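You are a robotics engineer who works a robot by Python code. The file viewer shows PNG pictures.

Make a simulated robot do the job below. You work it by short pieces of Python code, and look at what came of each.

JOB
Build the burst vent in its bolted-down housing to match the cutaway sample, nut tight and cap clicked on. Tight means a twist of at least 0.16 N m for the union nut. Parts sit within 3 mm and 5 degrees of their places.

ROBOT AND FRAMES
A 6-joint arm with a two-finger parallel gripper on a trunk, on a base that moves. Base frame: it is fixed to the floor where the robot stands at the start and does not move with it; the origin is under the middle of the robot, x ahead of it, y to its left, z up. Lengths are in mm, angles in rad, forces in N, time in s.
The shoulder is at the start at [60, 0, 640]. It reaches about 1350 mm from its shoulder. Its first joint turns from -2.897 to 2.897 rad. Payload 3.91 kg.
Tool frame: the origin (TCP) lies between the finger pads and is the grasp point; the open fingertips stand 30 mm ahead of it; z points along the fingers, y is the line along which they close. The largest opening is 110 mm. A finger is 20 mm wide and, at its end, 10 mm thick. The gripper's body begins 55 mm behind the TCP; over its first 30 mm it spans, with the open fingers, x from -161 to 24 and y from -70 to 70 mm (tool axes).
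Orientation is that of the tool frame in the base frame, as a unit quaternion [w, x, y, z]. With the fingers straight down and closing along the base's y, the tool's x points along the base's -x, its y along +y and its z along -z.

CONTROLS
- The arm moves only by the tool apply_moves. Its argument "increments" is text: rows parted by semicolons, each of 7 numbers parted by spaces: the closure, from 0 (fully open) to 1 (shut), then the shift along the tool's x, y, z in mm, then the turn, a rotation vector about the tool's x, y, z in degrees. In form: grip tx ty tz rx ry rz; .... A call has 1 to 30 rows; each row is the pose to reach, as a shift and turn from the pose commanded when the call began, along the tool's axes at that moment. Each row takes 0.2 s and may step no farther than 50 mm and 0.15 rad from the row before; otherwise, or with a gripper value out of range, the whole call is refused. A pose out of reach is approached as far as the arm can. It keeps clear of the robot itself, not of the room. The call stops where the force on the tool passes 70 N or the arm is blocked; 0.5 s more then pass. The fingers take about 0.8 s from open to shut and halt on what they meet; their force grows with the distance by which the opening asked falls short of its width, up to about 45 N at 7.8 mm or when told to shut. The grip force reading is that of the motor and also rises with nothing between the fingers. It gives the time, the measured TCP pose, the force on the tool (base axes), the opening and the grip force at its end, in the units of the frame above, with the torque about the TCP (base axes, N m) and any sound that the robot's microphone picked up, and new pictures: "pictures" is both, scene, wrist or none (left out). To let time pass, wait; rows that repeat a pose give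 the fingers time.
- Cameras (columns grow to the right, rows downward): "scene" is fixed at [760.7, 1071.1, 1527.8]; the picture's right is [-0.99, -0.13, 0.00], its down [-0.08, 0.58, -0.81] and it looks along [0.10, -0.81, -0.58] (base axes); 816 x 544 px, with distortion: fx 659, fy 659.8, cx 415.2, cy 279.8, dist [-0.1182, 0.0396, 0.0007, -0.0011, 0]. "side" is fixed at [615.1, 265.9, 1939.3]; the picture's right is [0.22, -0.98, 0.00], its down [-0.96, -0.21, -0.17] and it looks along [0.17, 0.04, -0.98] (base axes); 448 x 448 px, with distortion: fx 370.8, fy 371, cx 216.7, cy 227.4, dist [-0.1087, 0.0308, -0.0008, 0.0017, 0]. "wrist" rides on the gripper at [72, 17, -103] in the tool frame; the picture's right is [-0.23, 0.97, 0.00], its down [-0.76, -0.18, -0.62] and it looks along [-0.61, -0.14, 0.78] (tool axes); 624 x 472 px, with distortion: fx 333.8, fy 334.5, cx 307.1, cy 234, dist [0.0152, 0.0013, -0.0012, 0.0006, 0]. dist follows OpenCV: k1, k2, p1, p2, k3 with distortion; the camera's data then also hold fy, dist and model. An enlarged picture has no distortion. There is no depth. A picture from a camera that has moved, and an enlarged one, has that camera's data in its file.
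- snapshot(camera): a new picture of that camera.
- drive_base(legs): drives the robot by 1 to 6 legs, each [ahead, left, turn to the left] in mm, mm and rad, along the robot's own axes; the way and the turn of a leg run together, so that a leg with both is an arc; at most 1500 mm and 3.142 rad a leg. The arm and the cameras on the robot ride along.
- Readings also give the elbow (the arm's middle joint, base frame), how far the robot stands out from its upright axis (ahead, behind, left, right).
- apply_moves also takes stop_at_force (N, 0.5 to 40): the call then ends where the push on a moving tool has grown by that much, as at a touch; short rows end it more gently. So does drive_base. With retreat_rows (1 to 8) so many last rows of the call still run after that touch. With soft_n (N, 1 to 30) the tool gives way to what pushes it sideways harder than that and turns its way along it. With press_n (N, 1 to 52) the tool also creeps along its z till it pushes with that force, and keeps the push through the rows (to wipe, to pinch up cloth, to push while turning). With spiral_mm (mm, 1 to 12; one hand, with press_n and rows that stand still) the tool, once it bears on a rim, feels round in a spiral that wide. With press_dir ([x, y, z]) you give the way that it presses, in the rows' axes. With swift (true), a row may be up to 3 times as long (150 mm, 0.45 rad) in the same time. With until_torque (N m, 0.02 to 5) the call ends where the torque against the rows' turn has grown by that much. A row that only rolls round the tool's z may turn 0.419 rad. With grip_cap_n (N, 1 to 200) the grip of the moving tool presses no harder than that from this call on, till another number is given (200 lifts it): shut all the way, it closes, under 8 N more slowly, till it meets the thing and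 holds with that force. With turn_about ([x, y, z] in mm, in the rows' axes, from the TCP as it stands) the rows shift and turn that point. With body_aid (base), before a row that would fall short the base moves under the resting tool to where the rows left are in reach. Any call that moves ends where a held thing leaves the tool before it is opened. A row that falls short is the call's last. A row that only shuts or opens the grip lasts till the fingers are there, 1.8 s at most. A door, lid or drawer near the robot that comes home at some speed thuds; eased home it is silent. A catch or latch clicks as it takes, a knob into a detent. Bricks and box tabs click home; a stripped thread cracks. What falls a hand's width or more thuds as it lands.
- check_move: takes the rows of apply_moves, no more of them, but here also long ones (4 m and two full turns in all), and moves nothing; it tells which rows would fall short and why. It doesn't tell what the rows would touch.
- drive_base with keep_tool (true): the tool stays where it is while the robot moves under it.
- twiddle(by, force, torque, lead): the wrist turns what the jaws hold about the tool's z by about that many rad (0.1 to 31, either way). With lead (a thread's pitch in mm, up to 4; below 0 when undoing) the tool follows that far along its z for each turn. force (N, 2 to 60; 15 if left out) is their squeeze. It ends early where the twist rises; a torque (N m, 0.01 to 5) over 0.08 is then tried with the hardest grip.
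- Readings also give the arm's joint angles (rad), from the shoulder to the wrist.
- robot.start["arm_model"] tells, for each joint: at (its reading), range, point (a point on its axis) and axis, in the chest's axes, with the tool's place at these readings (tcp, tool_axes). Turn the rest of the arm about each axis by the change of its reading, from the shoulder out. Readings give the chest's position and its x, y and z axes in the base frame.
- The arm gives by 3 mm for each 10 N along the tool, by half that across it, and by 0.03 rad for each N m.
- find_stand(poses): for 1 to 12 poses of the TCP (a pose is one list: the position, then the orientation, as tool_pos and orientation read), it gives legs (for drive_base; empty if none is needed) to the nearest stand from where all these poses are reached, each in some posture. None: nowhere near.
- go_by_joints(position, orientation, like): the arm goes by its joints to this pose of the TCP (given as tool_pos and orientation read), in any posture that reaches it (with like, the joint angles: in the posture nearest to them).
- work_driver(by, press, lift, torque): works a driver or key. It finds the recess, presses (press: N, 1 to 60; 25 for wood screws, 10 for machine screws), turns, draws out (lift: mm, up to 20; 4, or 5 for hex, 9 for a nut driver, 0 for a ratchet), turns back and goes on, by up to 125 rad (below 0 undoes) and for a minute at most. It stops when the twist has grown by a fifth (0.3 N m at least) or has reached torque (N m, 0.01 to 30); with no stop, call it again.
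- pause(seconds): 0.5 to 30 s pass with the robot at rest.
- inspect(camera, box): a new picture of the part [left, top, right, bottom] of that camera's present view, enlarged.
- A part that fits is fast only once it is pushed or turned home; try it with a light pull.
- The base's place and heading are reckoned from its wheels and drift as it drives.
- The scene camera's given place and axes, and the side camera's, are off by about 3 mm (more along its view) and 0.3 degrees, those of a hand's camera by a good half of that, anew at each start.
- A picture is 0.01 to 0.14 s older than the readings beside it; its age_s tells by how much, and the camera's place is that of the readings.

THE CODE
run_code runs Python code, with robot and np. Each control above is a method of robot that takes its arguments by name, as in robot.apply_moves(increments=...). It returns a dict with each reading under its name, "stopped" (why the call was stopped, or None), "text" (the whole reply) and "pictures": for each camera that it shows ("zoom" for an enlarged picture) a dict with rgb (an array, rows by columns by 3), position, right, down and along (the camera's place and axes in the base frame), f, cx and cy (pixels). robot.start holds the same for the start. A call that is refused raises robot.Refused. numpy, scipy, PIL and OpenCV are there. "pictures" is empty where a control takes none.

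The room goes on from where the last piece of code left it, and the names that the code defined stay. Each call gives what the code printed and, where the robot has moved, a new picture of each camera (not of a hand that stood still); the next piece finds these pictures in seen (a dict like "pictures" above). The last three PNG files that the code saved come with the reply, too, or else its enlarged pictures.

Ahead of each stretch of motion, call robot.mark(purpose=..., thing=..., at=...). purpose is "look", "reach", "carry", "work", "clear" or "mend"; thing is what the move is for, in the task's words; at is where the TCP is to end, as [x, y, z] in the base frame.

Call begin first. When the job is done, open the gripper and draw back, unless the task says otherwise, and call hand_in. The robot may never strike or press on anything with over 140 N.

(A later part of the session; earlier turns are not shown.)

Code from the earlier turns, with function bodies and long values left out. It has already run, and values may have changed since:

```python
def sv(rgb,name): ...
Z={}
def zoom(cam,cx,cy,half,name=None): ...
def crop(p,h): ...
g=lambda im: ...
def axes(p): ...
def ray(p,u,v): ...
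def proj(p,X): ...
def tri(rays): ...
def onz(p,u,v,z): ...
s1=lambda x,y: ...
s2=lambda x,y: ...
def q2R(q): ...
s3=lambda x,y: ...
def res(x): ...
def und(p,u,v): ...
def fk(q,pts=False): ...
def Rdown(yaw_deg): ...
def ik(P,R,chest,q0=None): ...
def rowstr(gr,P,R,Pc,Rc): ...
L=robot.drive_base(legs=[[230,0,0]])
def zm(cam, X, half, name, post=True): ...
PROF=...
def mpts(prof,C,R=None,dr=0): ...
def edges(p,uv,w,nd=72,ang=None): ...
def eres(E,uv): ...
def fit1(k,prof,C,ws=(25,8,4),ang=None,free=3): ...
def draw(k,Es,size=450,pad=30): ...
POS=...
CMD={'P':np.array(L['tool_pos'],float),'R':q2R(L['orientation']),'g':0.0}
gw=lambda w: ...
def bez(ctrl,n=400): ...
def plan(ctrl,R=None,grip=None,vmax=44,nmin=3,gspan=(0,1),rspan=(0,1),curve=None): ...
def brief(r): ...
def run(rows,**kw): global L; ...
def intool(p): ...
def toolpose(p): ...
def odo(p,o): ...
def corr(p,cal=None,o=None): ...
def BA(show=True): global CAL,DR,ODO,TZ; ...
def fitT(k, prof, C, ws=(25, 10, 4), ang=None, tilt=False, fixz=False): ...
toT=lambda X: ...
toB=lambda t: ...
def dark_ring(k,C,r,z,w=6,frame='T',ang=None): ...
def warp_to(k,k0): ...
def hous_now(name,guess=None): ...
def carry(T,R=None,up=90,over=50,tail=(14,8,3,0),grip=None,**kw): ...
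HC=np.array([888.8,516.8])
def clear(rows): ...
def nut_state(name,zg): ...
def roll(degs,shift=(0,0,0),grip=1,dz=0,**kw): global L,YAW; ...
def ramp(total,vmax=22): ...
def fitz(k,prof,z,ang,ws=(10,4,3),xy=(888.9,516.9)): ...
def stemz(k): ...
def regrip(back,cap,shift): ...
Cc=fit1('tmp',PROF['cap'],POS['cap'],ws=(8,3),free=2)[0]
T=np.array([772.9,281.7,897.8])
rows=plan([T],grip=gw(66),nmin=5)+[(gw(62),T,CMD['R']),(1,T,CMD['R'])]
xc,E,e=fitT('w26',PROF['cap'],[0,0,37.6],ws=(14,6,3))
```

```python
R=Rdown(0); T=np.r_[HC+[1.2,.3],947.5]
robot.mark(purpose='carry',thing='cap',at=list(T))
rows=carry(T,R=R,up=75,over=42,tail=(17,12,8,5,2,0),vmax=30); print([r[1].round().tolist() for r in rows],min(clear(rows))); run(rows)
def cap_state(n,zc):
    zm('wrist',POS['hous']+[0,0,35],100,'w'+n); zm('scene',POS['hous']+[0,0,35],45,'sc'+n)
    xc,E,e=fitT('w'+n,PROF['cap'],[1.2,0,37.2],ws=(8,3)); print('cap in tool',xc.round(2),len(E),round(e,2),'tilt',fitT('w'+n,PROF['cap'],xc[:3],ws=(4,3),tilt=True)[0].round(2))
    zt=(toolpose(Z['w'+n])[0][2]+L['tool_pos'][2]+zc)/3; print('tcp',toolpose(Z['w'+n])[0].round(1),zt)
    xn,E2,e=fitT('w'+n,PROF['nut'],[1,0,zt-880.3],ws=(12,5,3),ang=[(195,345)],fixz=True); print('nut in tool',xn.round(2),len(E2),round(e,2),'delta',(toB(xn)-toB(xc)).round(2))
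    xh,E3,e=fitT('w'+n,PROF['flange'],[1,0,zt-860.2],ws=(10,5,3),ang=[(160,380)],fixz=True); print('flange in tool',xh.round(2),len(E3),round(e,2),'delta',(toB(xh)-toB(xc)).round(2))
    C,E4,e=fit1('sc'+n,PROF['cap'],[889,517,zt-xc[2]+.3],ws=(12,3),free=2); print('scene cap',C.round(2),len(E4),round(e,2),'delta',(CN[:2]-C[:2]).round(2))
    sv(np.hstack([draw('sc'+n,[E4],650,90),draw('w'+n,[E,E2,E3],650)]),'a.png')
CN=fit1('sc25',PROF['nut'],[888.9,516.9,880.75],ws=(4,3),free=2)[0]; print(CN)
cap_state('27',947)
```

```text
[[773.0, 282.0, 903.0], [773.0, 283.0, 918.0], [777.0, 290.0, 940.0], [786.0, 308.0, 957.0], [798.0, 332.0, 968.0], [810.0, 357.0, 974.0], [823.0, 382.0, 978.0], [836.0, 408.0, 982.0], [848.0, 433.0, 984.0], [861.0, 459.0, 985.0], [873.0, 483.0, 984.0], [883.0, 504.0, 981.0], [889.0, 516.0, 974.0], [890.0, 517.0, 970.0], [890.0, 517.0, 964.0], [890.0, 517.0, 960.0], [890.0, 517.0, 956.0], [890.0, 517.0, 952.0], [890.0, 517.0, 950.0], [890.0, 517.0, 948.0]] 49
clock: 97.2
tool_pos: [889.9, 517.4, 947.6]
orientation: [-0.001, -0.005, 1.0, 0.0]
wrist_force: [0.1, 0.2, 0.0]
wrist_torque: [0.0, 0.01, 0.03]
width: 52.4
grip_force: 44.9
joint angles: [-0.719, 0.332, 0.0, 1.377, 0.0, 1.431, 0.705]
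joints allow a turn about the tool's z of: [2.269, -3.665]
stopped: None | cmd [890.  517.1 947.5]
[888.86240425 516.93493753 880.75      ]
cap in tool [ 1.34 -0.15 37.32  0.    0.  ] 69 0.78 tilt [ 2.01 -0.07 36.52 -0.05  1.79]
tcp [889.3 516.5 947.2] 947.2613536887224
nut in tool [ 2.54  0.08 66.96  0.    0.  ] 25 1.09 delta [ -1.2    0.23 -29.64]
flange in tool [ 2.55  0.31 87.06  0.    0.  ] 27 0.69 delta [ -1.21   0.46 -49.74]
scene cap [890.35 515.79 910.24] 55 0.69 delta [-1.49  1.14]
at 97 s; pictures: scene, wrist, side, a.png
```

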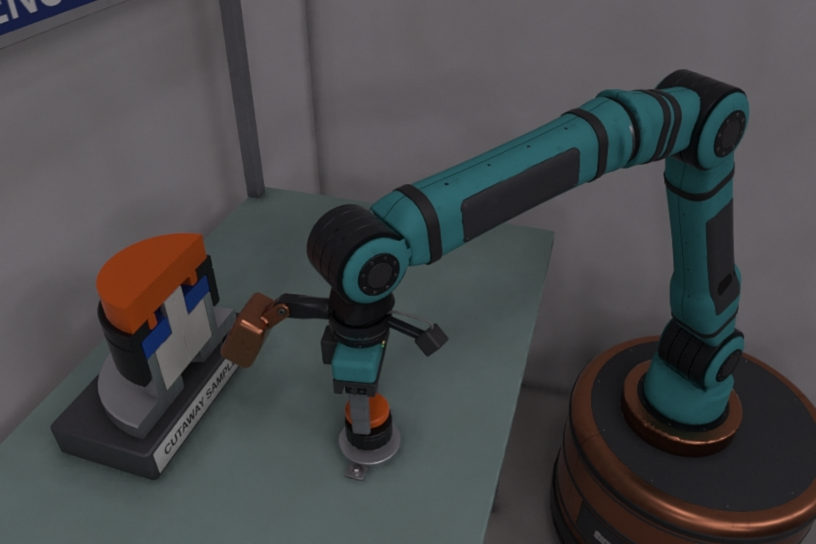

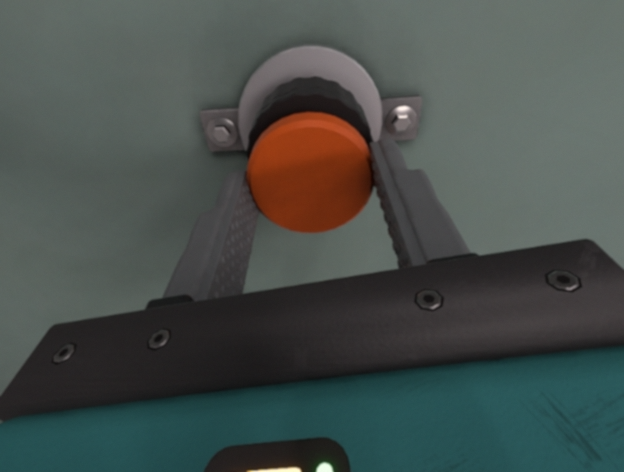

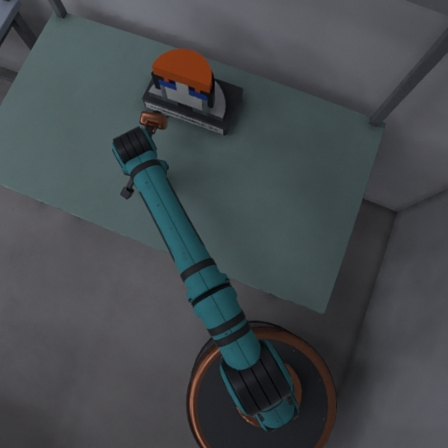

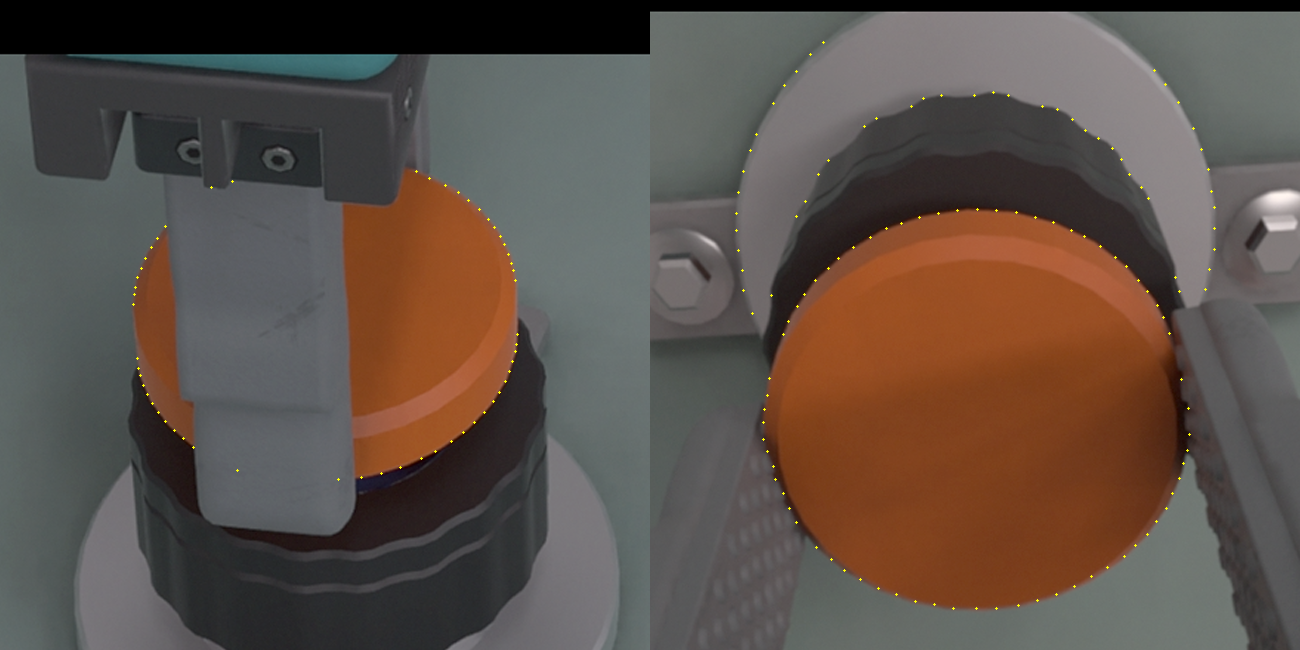

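```python
HX=CMD['P'][:2]+[-1.4,.55]; R=CMD['R']
robot.mark(purpose='carry',thing='cap',at=[*HX,938])
rows=[(1,np.r_[HX,z],R) for z in[946.8,945.8,944.6,943.4,942.2,941,939.5,938,936.5]]
run(rows,stop_at_force=8); CMD['P'][:2]=HX
cap_state('28',L['tool_pos'][2])
```

```text
clock: 99.3
tool_pos: [888.6, 518.7, 939.1]
orientation: [0.0, -0.005, 1.0, 0.001]
wrist_force: [-0.2, -1.7, 3.9]
wrist_torque: [-0.01, -0.04, -0.04]
width: 52.4
grip_force: 44.8
joint angles: [-0.721, 0.332, 0.0, 1.393, 0.0, 1.412, 0.707]
joints allow a turn about the tool's z of: [2.269, -3.665]
stopped: None | cmd [888.6 517.6 936.5]
cap in tool [ 1.29 -0.13 37.38  0.    0.  ] 67 0.75 tilt [ 2.03 -0.04 36.48 -0.28  1.85]
tcp [889.1 516.9 939.4] 939.1980367008713
nut in tool [ 0.97 -0.63 58.9   0.    0.  ] 23 1.03 delta [  0.32  -0.5  -21.52]
flange in tool [ 1.13 -0.62 79.    0.    0.  ] 27 0.85 delta [  0.16  -0.49 -41.62]
scene cap [888.78 517.07 902.12] 52 0.59 delta [ 0.08 -0.13]
at 99 s; pictures: scene, wrist, side, a.png
```

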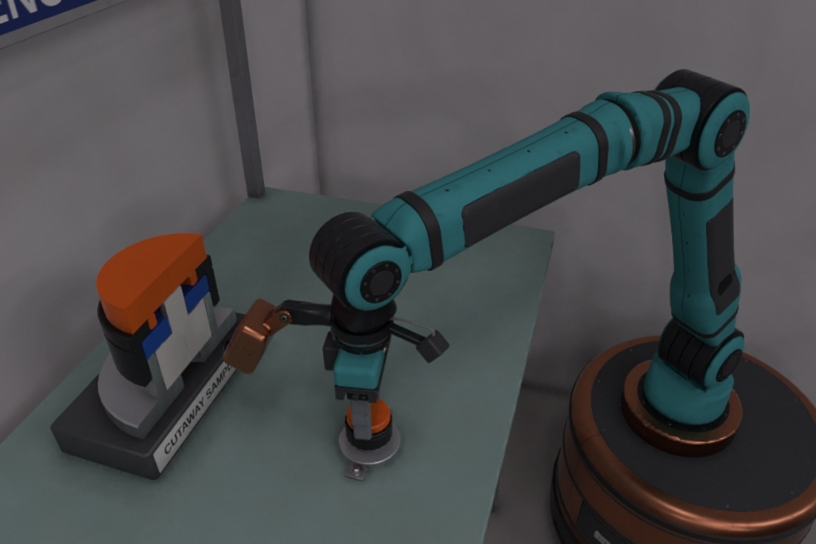

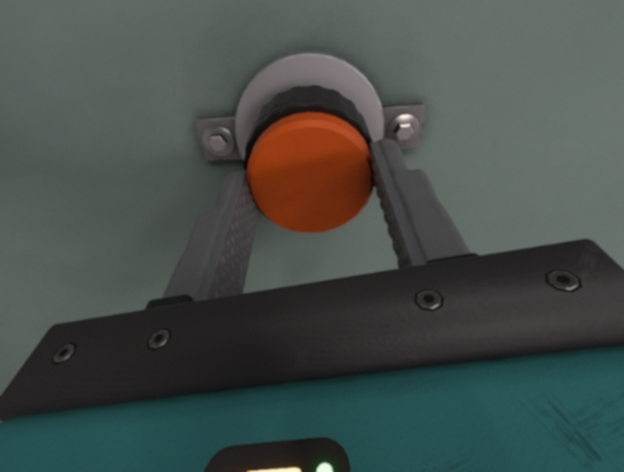

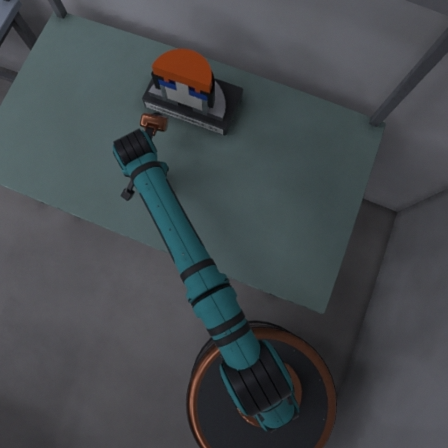

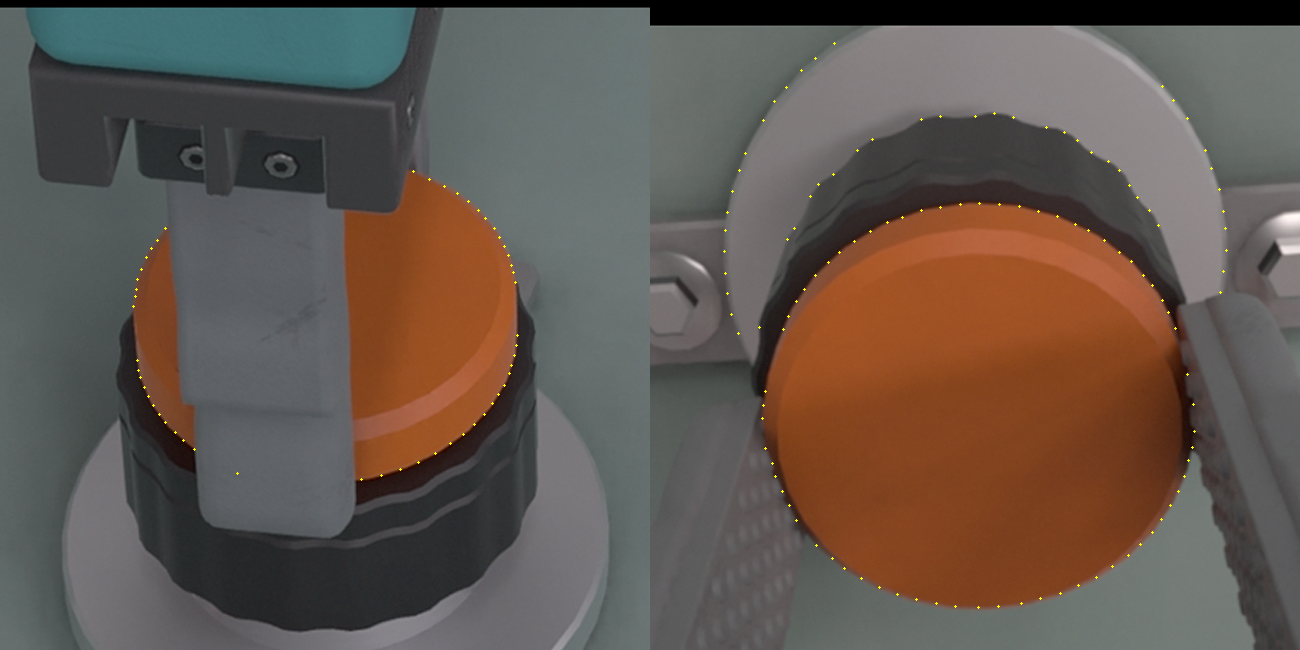

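```python
HX=CMD['P'][:2]+[0,-.3]
robot.mark(purpose='work',thing='cap',at=[*HX,937.2])
rows=[(1,np.r_[HX,z],R) for z in[935,933.5,932,931,930]]
run(rows)
cap_state('29',L['tool_pos'][2])
```

```text
clock: 100.5
tool_pos: [889.0, 517.0, 937.8]
orientation: [0.002, -0.005, 1.0, 0.003]
wrist_force: [4.8, 1.2, 17.8]
wrist_torque: [0.09, -0.07, 0.01]
width: 52.4
grip_force: 45.1
joint angles: [-0.721, 0.33, 0.0, 1.398, 0.0, 1.403, 0.707]
joints allow a turn about the tool's z of: [2.269, -3.665]
heard: snap
stopped: None | cmd [888.6 517.3 930. ]
cap in tool [ 1.27 -0.11 37.39  0.    0.  ] 67 0.72 tilt [ 1.85 -0.04 36.69 -0.2   1.54]
tcp [887.8 517.6 936.9] 937.4867295589706
nut in tool [ 1.14 -0.06 57.19  0.    0.  ] 22 1.0 delta [  0.14   0.05 -19.79]
flange in tool [ 1.61 -0.28 77.29  0.    0.  ] 26 0.65 delta [ -0.34  -0.17 -39.89]
scene cap [889.12 516.16 900.39] 55 0.71 delta [-0.26  0.77]
at 100 s; pictures: scene, wrist, side, a.png
```

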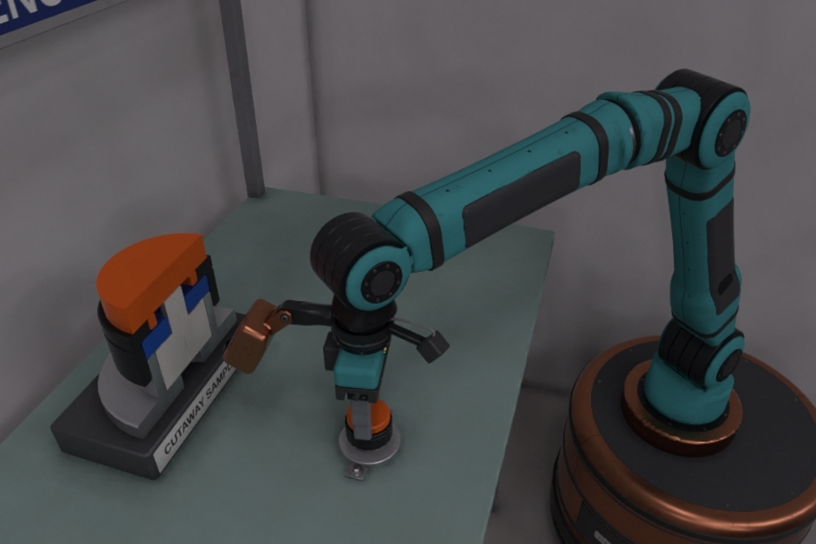

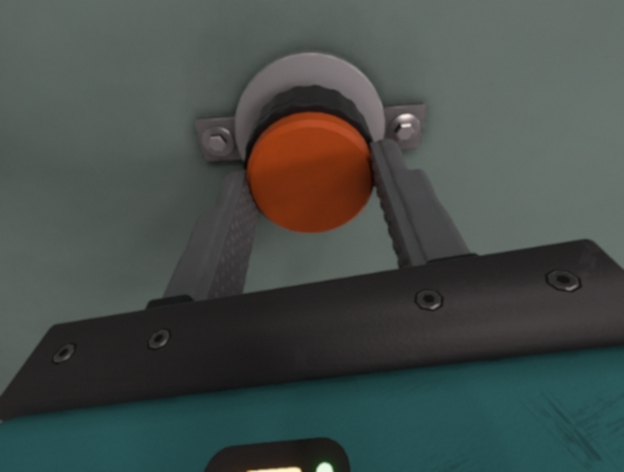

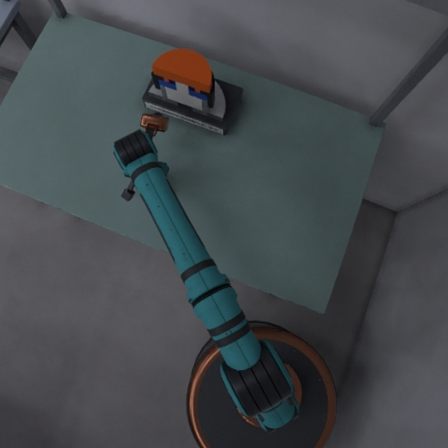

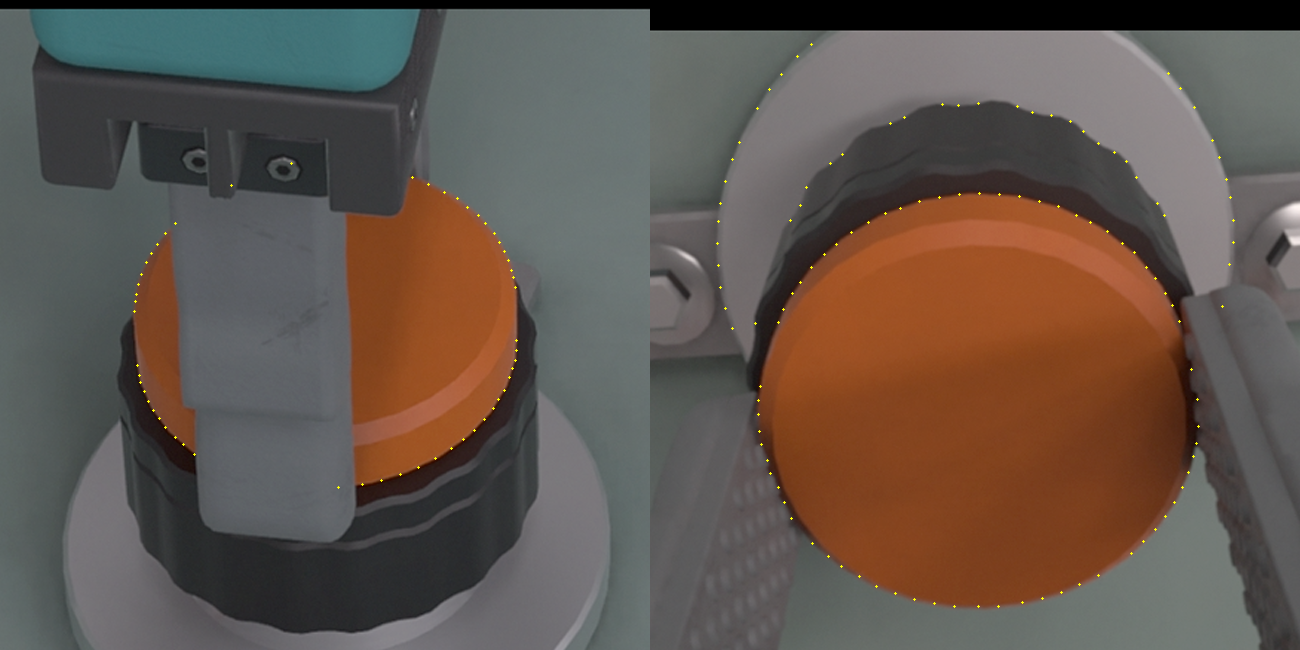

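```python
robot.mark(purpose='work',thing='cap',at=[*HX,938])
run([(1,np.r_[HX,z],R) for z in[933,936,938,939.3]])
zm('scene',POS['hous']+[0,0,35],45,'sc30')
for k in('sc28','sc29','sc30'): print(k,fitz(k,PROF['cap'],901,[(20,75),(130,160),(200,220),(305,340)]))
```

```text
clock: 101.4
tool_pos: [889.1, 517.1, 937.8]
orientation: [0.002, -0.005, 1.0, 0.003]
wrist_force: [5.9, 1.9, -0.8]
wrist_torque: [0.15, -0.16, 0.01]
width: 52.4
grip_force: 44.7
joint angles: [-0.721, 0.328, 0.0, 1.398, 0.0, 1.405, 0.707]
joints allow a turn about the tool's z of: [2.269, -3.665]
stopped: None | cmd [888.6 517.3 939.3]
sc28 (np.float64(901.93), 73, np.float64(0.49))
sc29 (np.float64(901.25), 73, np.float64(0.47))
sc30 (np.float64(901.29), 73, np.float64(0.44))
at 101 s; pictures: scene, wrist, side, 239_zoom.png
```

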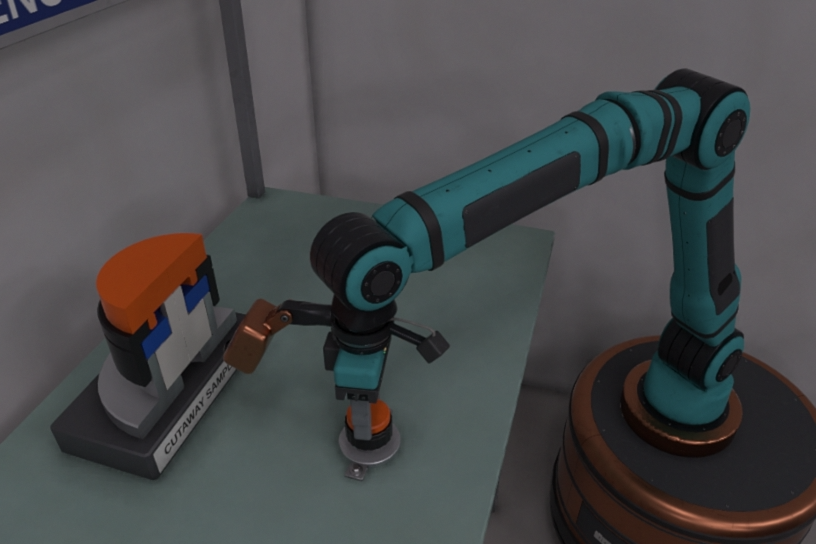

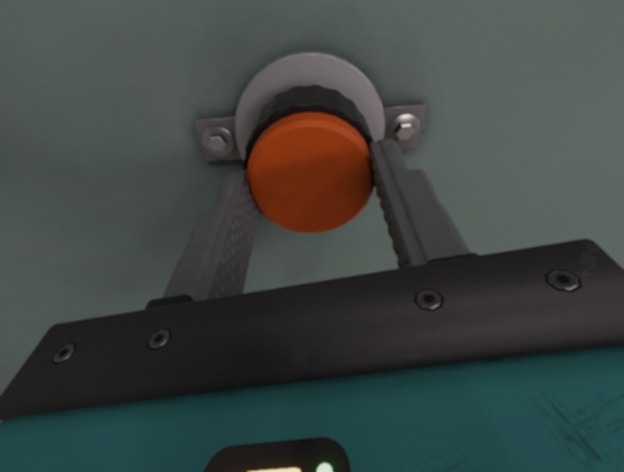

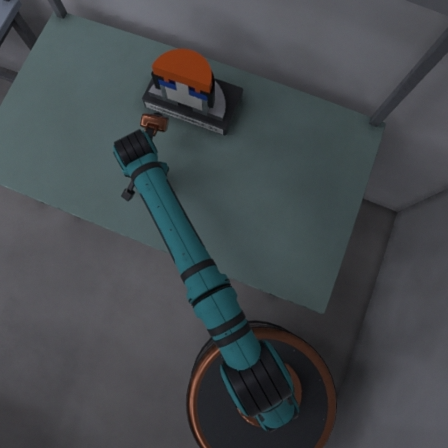

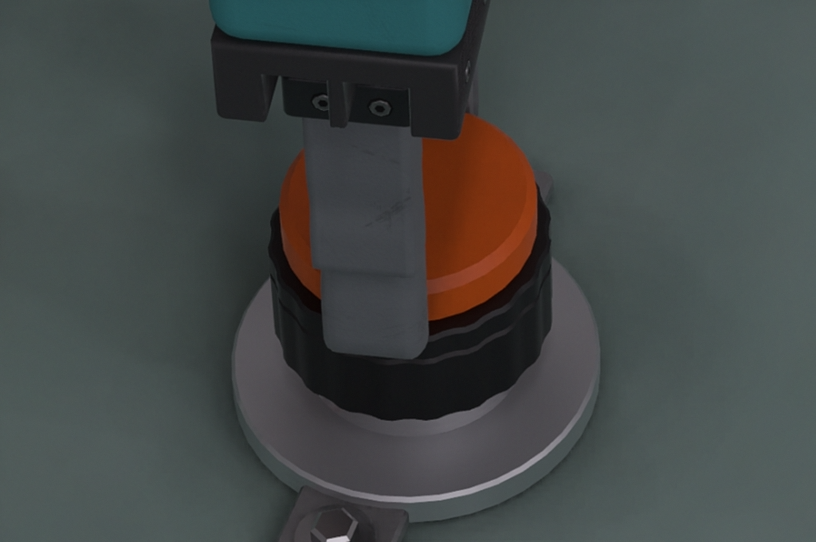

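```python
HX=HX+[.6,.2]
run([(1,np.r_[HX,z],R) for z in[940.1,940.9]])
zm('scene',POS['hous']+[0,0,35],45,'sc31'); print(fitz('sc31',PROF['cap'],901,[(20,75),(130,160),(200,220),(305,340)]))
```

```text
clock: 102.0
tool_pos: [889.1, 517.1, 937.9]
orientation: [0.002, -0.005, 1.0, 0.002]
wrist_force: [3.5, 1.4, -5.6]
wrist_torque: [0.16, -0.14, -0.01]
width: 52.4
grip_force: 45.0
joint angles: [-0.721, 0.328, 0.0, 1.398, 0.0, 1.407, 0.707]
joints allow a turn about the tool's z of: [2.269, -3.665]
stopped: None | cmd [889.2 517.6 940.9]
(np.float64(901.3), 73, np.float64(0.5))
at 102 s; pictures: scene, wrist, side, 243_zoom.png
```

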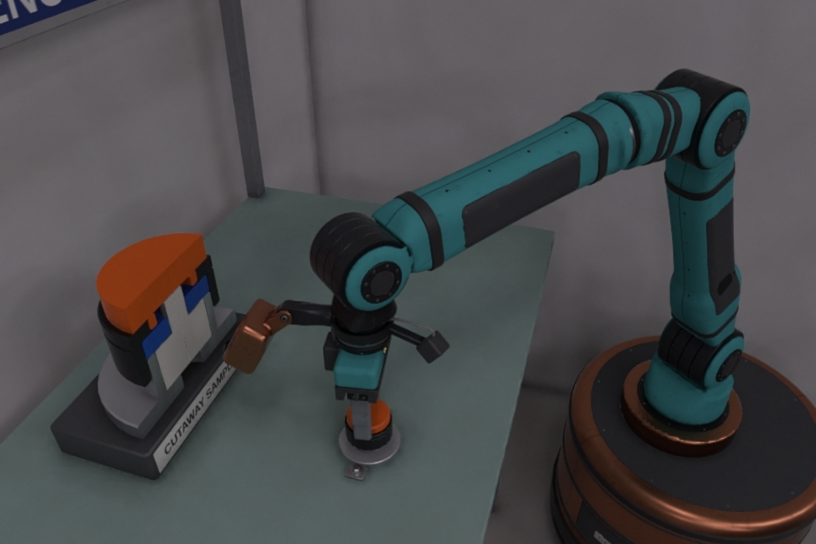

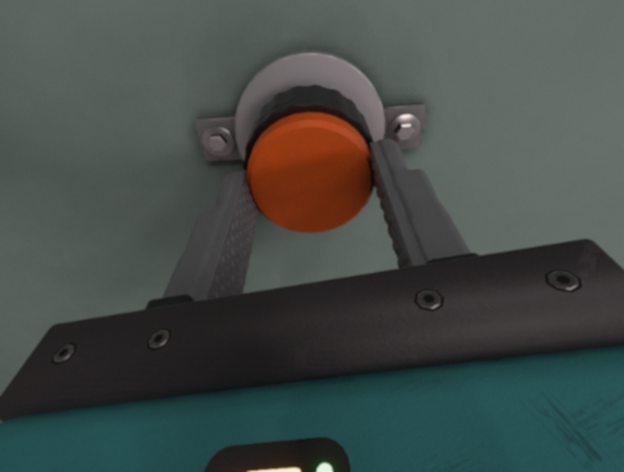

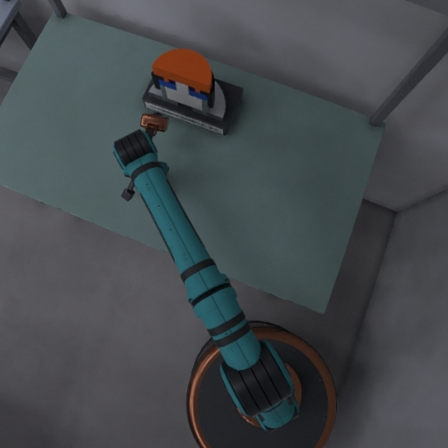

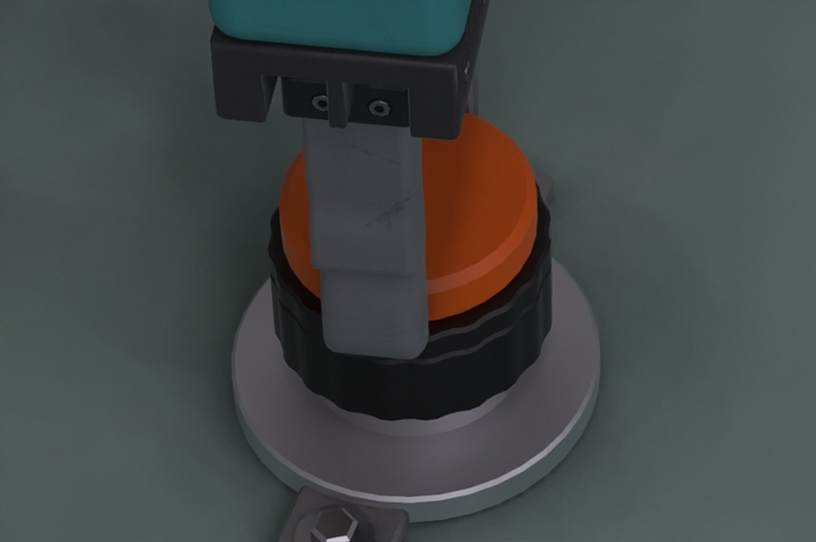

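```python
T=np.array([810,450,1070.])
robot.mark(purpose='clear',thing='cap',at=list(T))
run([(gw(76),CMD['P'],R)])
if L['width']>68:
    run(plan([CMD['P']+[0,0,60],CMD['P']+[0,0,90],T],grip=0,vmax=36))
    zm('scene',POS['hous']+[0,0,30],45,'sc32'); zm('side',POS['hous']+[0,0,30],37,'sd32'); zm('wrist',POS['hous']+[0,0,35],70,'w32')
    print('cap z',fitz('sc32',PROF['cap'],901,None),'nut z',fitz('sc32',PROF['nut'],880.7,[(20,160)]))
    print('cap on table',fitz('sc_cap',PROF['cap'],861,None,xy=POS['cap'][:2]))
    print('side cap',fit1('sd32',PROF['cap'],[888.9,516.9,901],ws=(6,3),free=2)[0],'side flange',fit1('sd_hous',PROF['flange'],[888.9,516.9,860.5],ws=(6,3),free=2)[0])
    sv(g(Z['sc32']['rgb']),'a.png'); sv(np.hstack([g(Z['sd32']['rgb']),g(Z['w32']['rgb'])[:448]]),'b.png')
```

```text
clock: 103.5
tool_pos: [890.2, 516.6, 937.8]
orientation: [0.001, -0.005, 1.0, 0.002]
wrist_force: [-0.3, -0.3, -0.4]
mean force: [-0.23, 0.46, -0.65]
wrist_torque: [0.04, -0.03, 0.03]
width: 76.4
grip_force: 0.0
joint angles: [-0.719, 0.33, 0.0, 1.398, 0.002, 1.407, 0.705]
joints allow a turn about the tool's z of: [2.269, -3.665]
stopped: None | cmd [889.2 517.6 940.9]
clock: 105.5
tool_pos: [811.3, 450.6, 1069.5]
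orientation: [0.0, -0.005, 1.0, 0.001]
wrist_force: [-0.5, 0.7, 0.3]
wrist_torque: [0.01, 0.01, 0.01]
width: 108.3
grip_force: 0.1
joint angles: [-0.721, 0.15, 0.0, 1.398, 0.002, 1.588, 0.707]
joints allow a turn about the tool's z of: [2.269, -3.665]
stopped: None | cmd [ 810.  450. 1070.]
cap z (np.float64(901.18), 180, np.float64(0.73)) nut z (np.float64(880.84), 71, np.float64(1.0))
cap on table (np.float64(861.05), 180, np.float64(0.53))
side cap [887.75654276 517.80456487 901.        ] side flange [888.36208936 517.21183132 860.5       ]
at 105 s; pictures: scene, wrist, side, a.png, b.png
```

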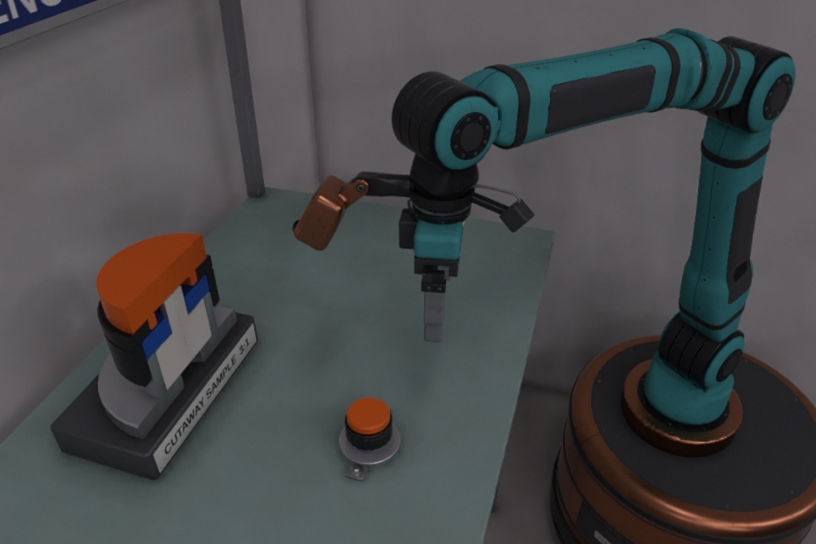

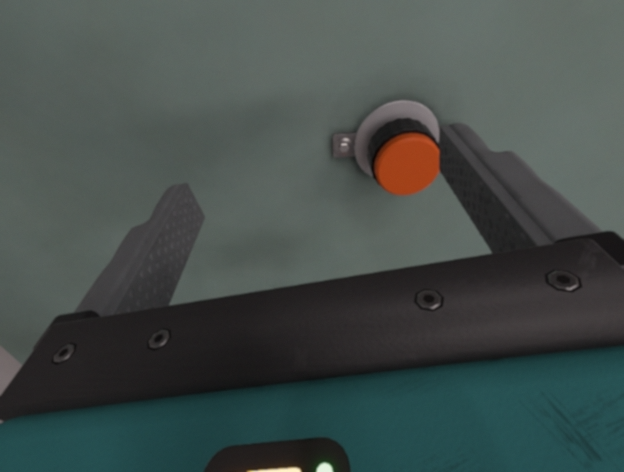

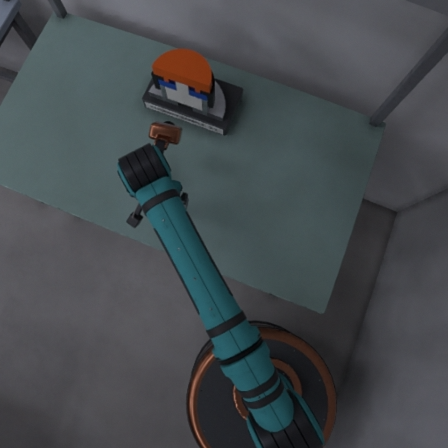

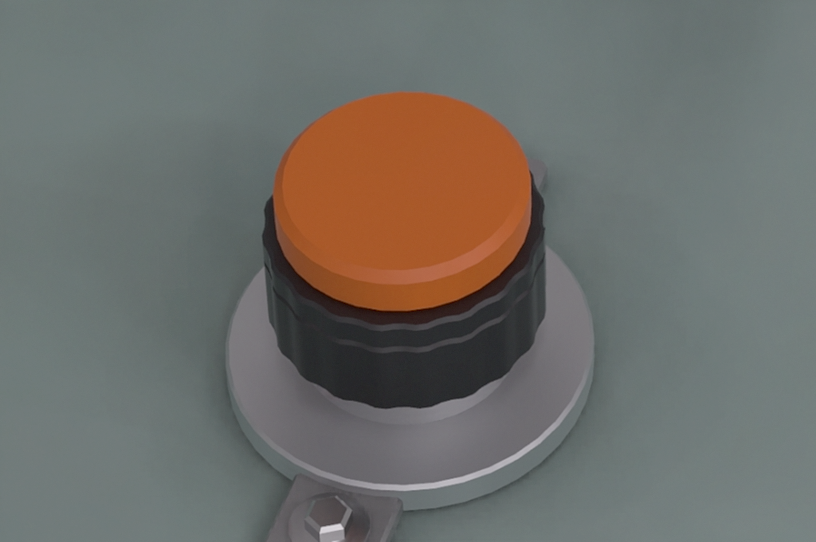

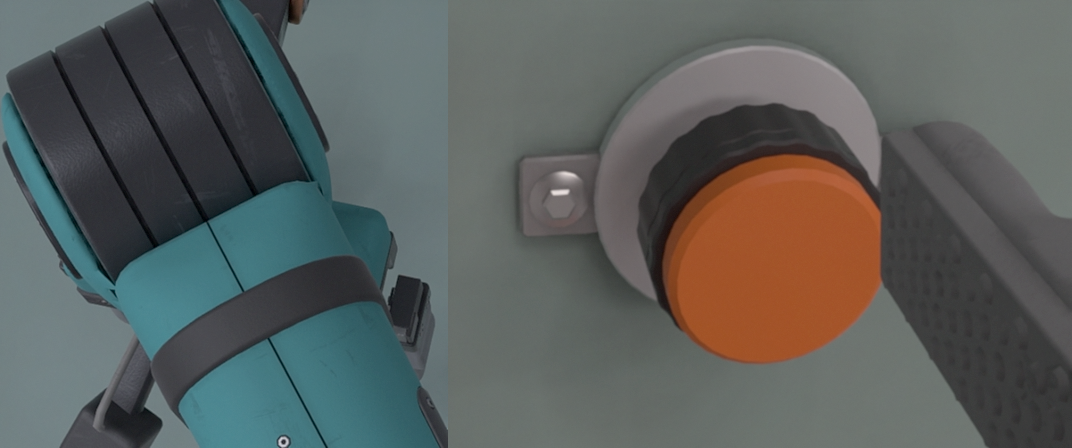

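Request:
hand_in()

```text
Handed in.
```

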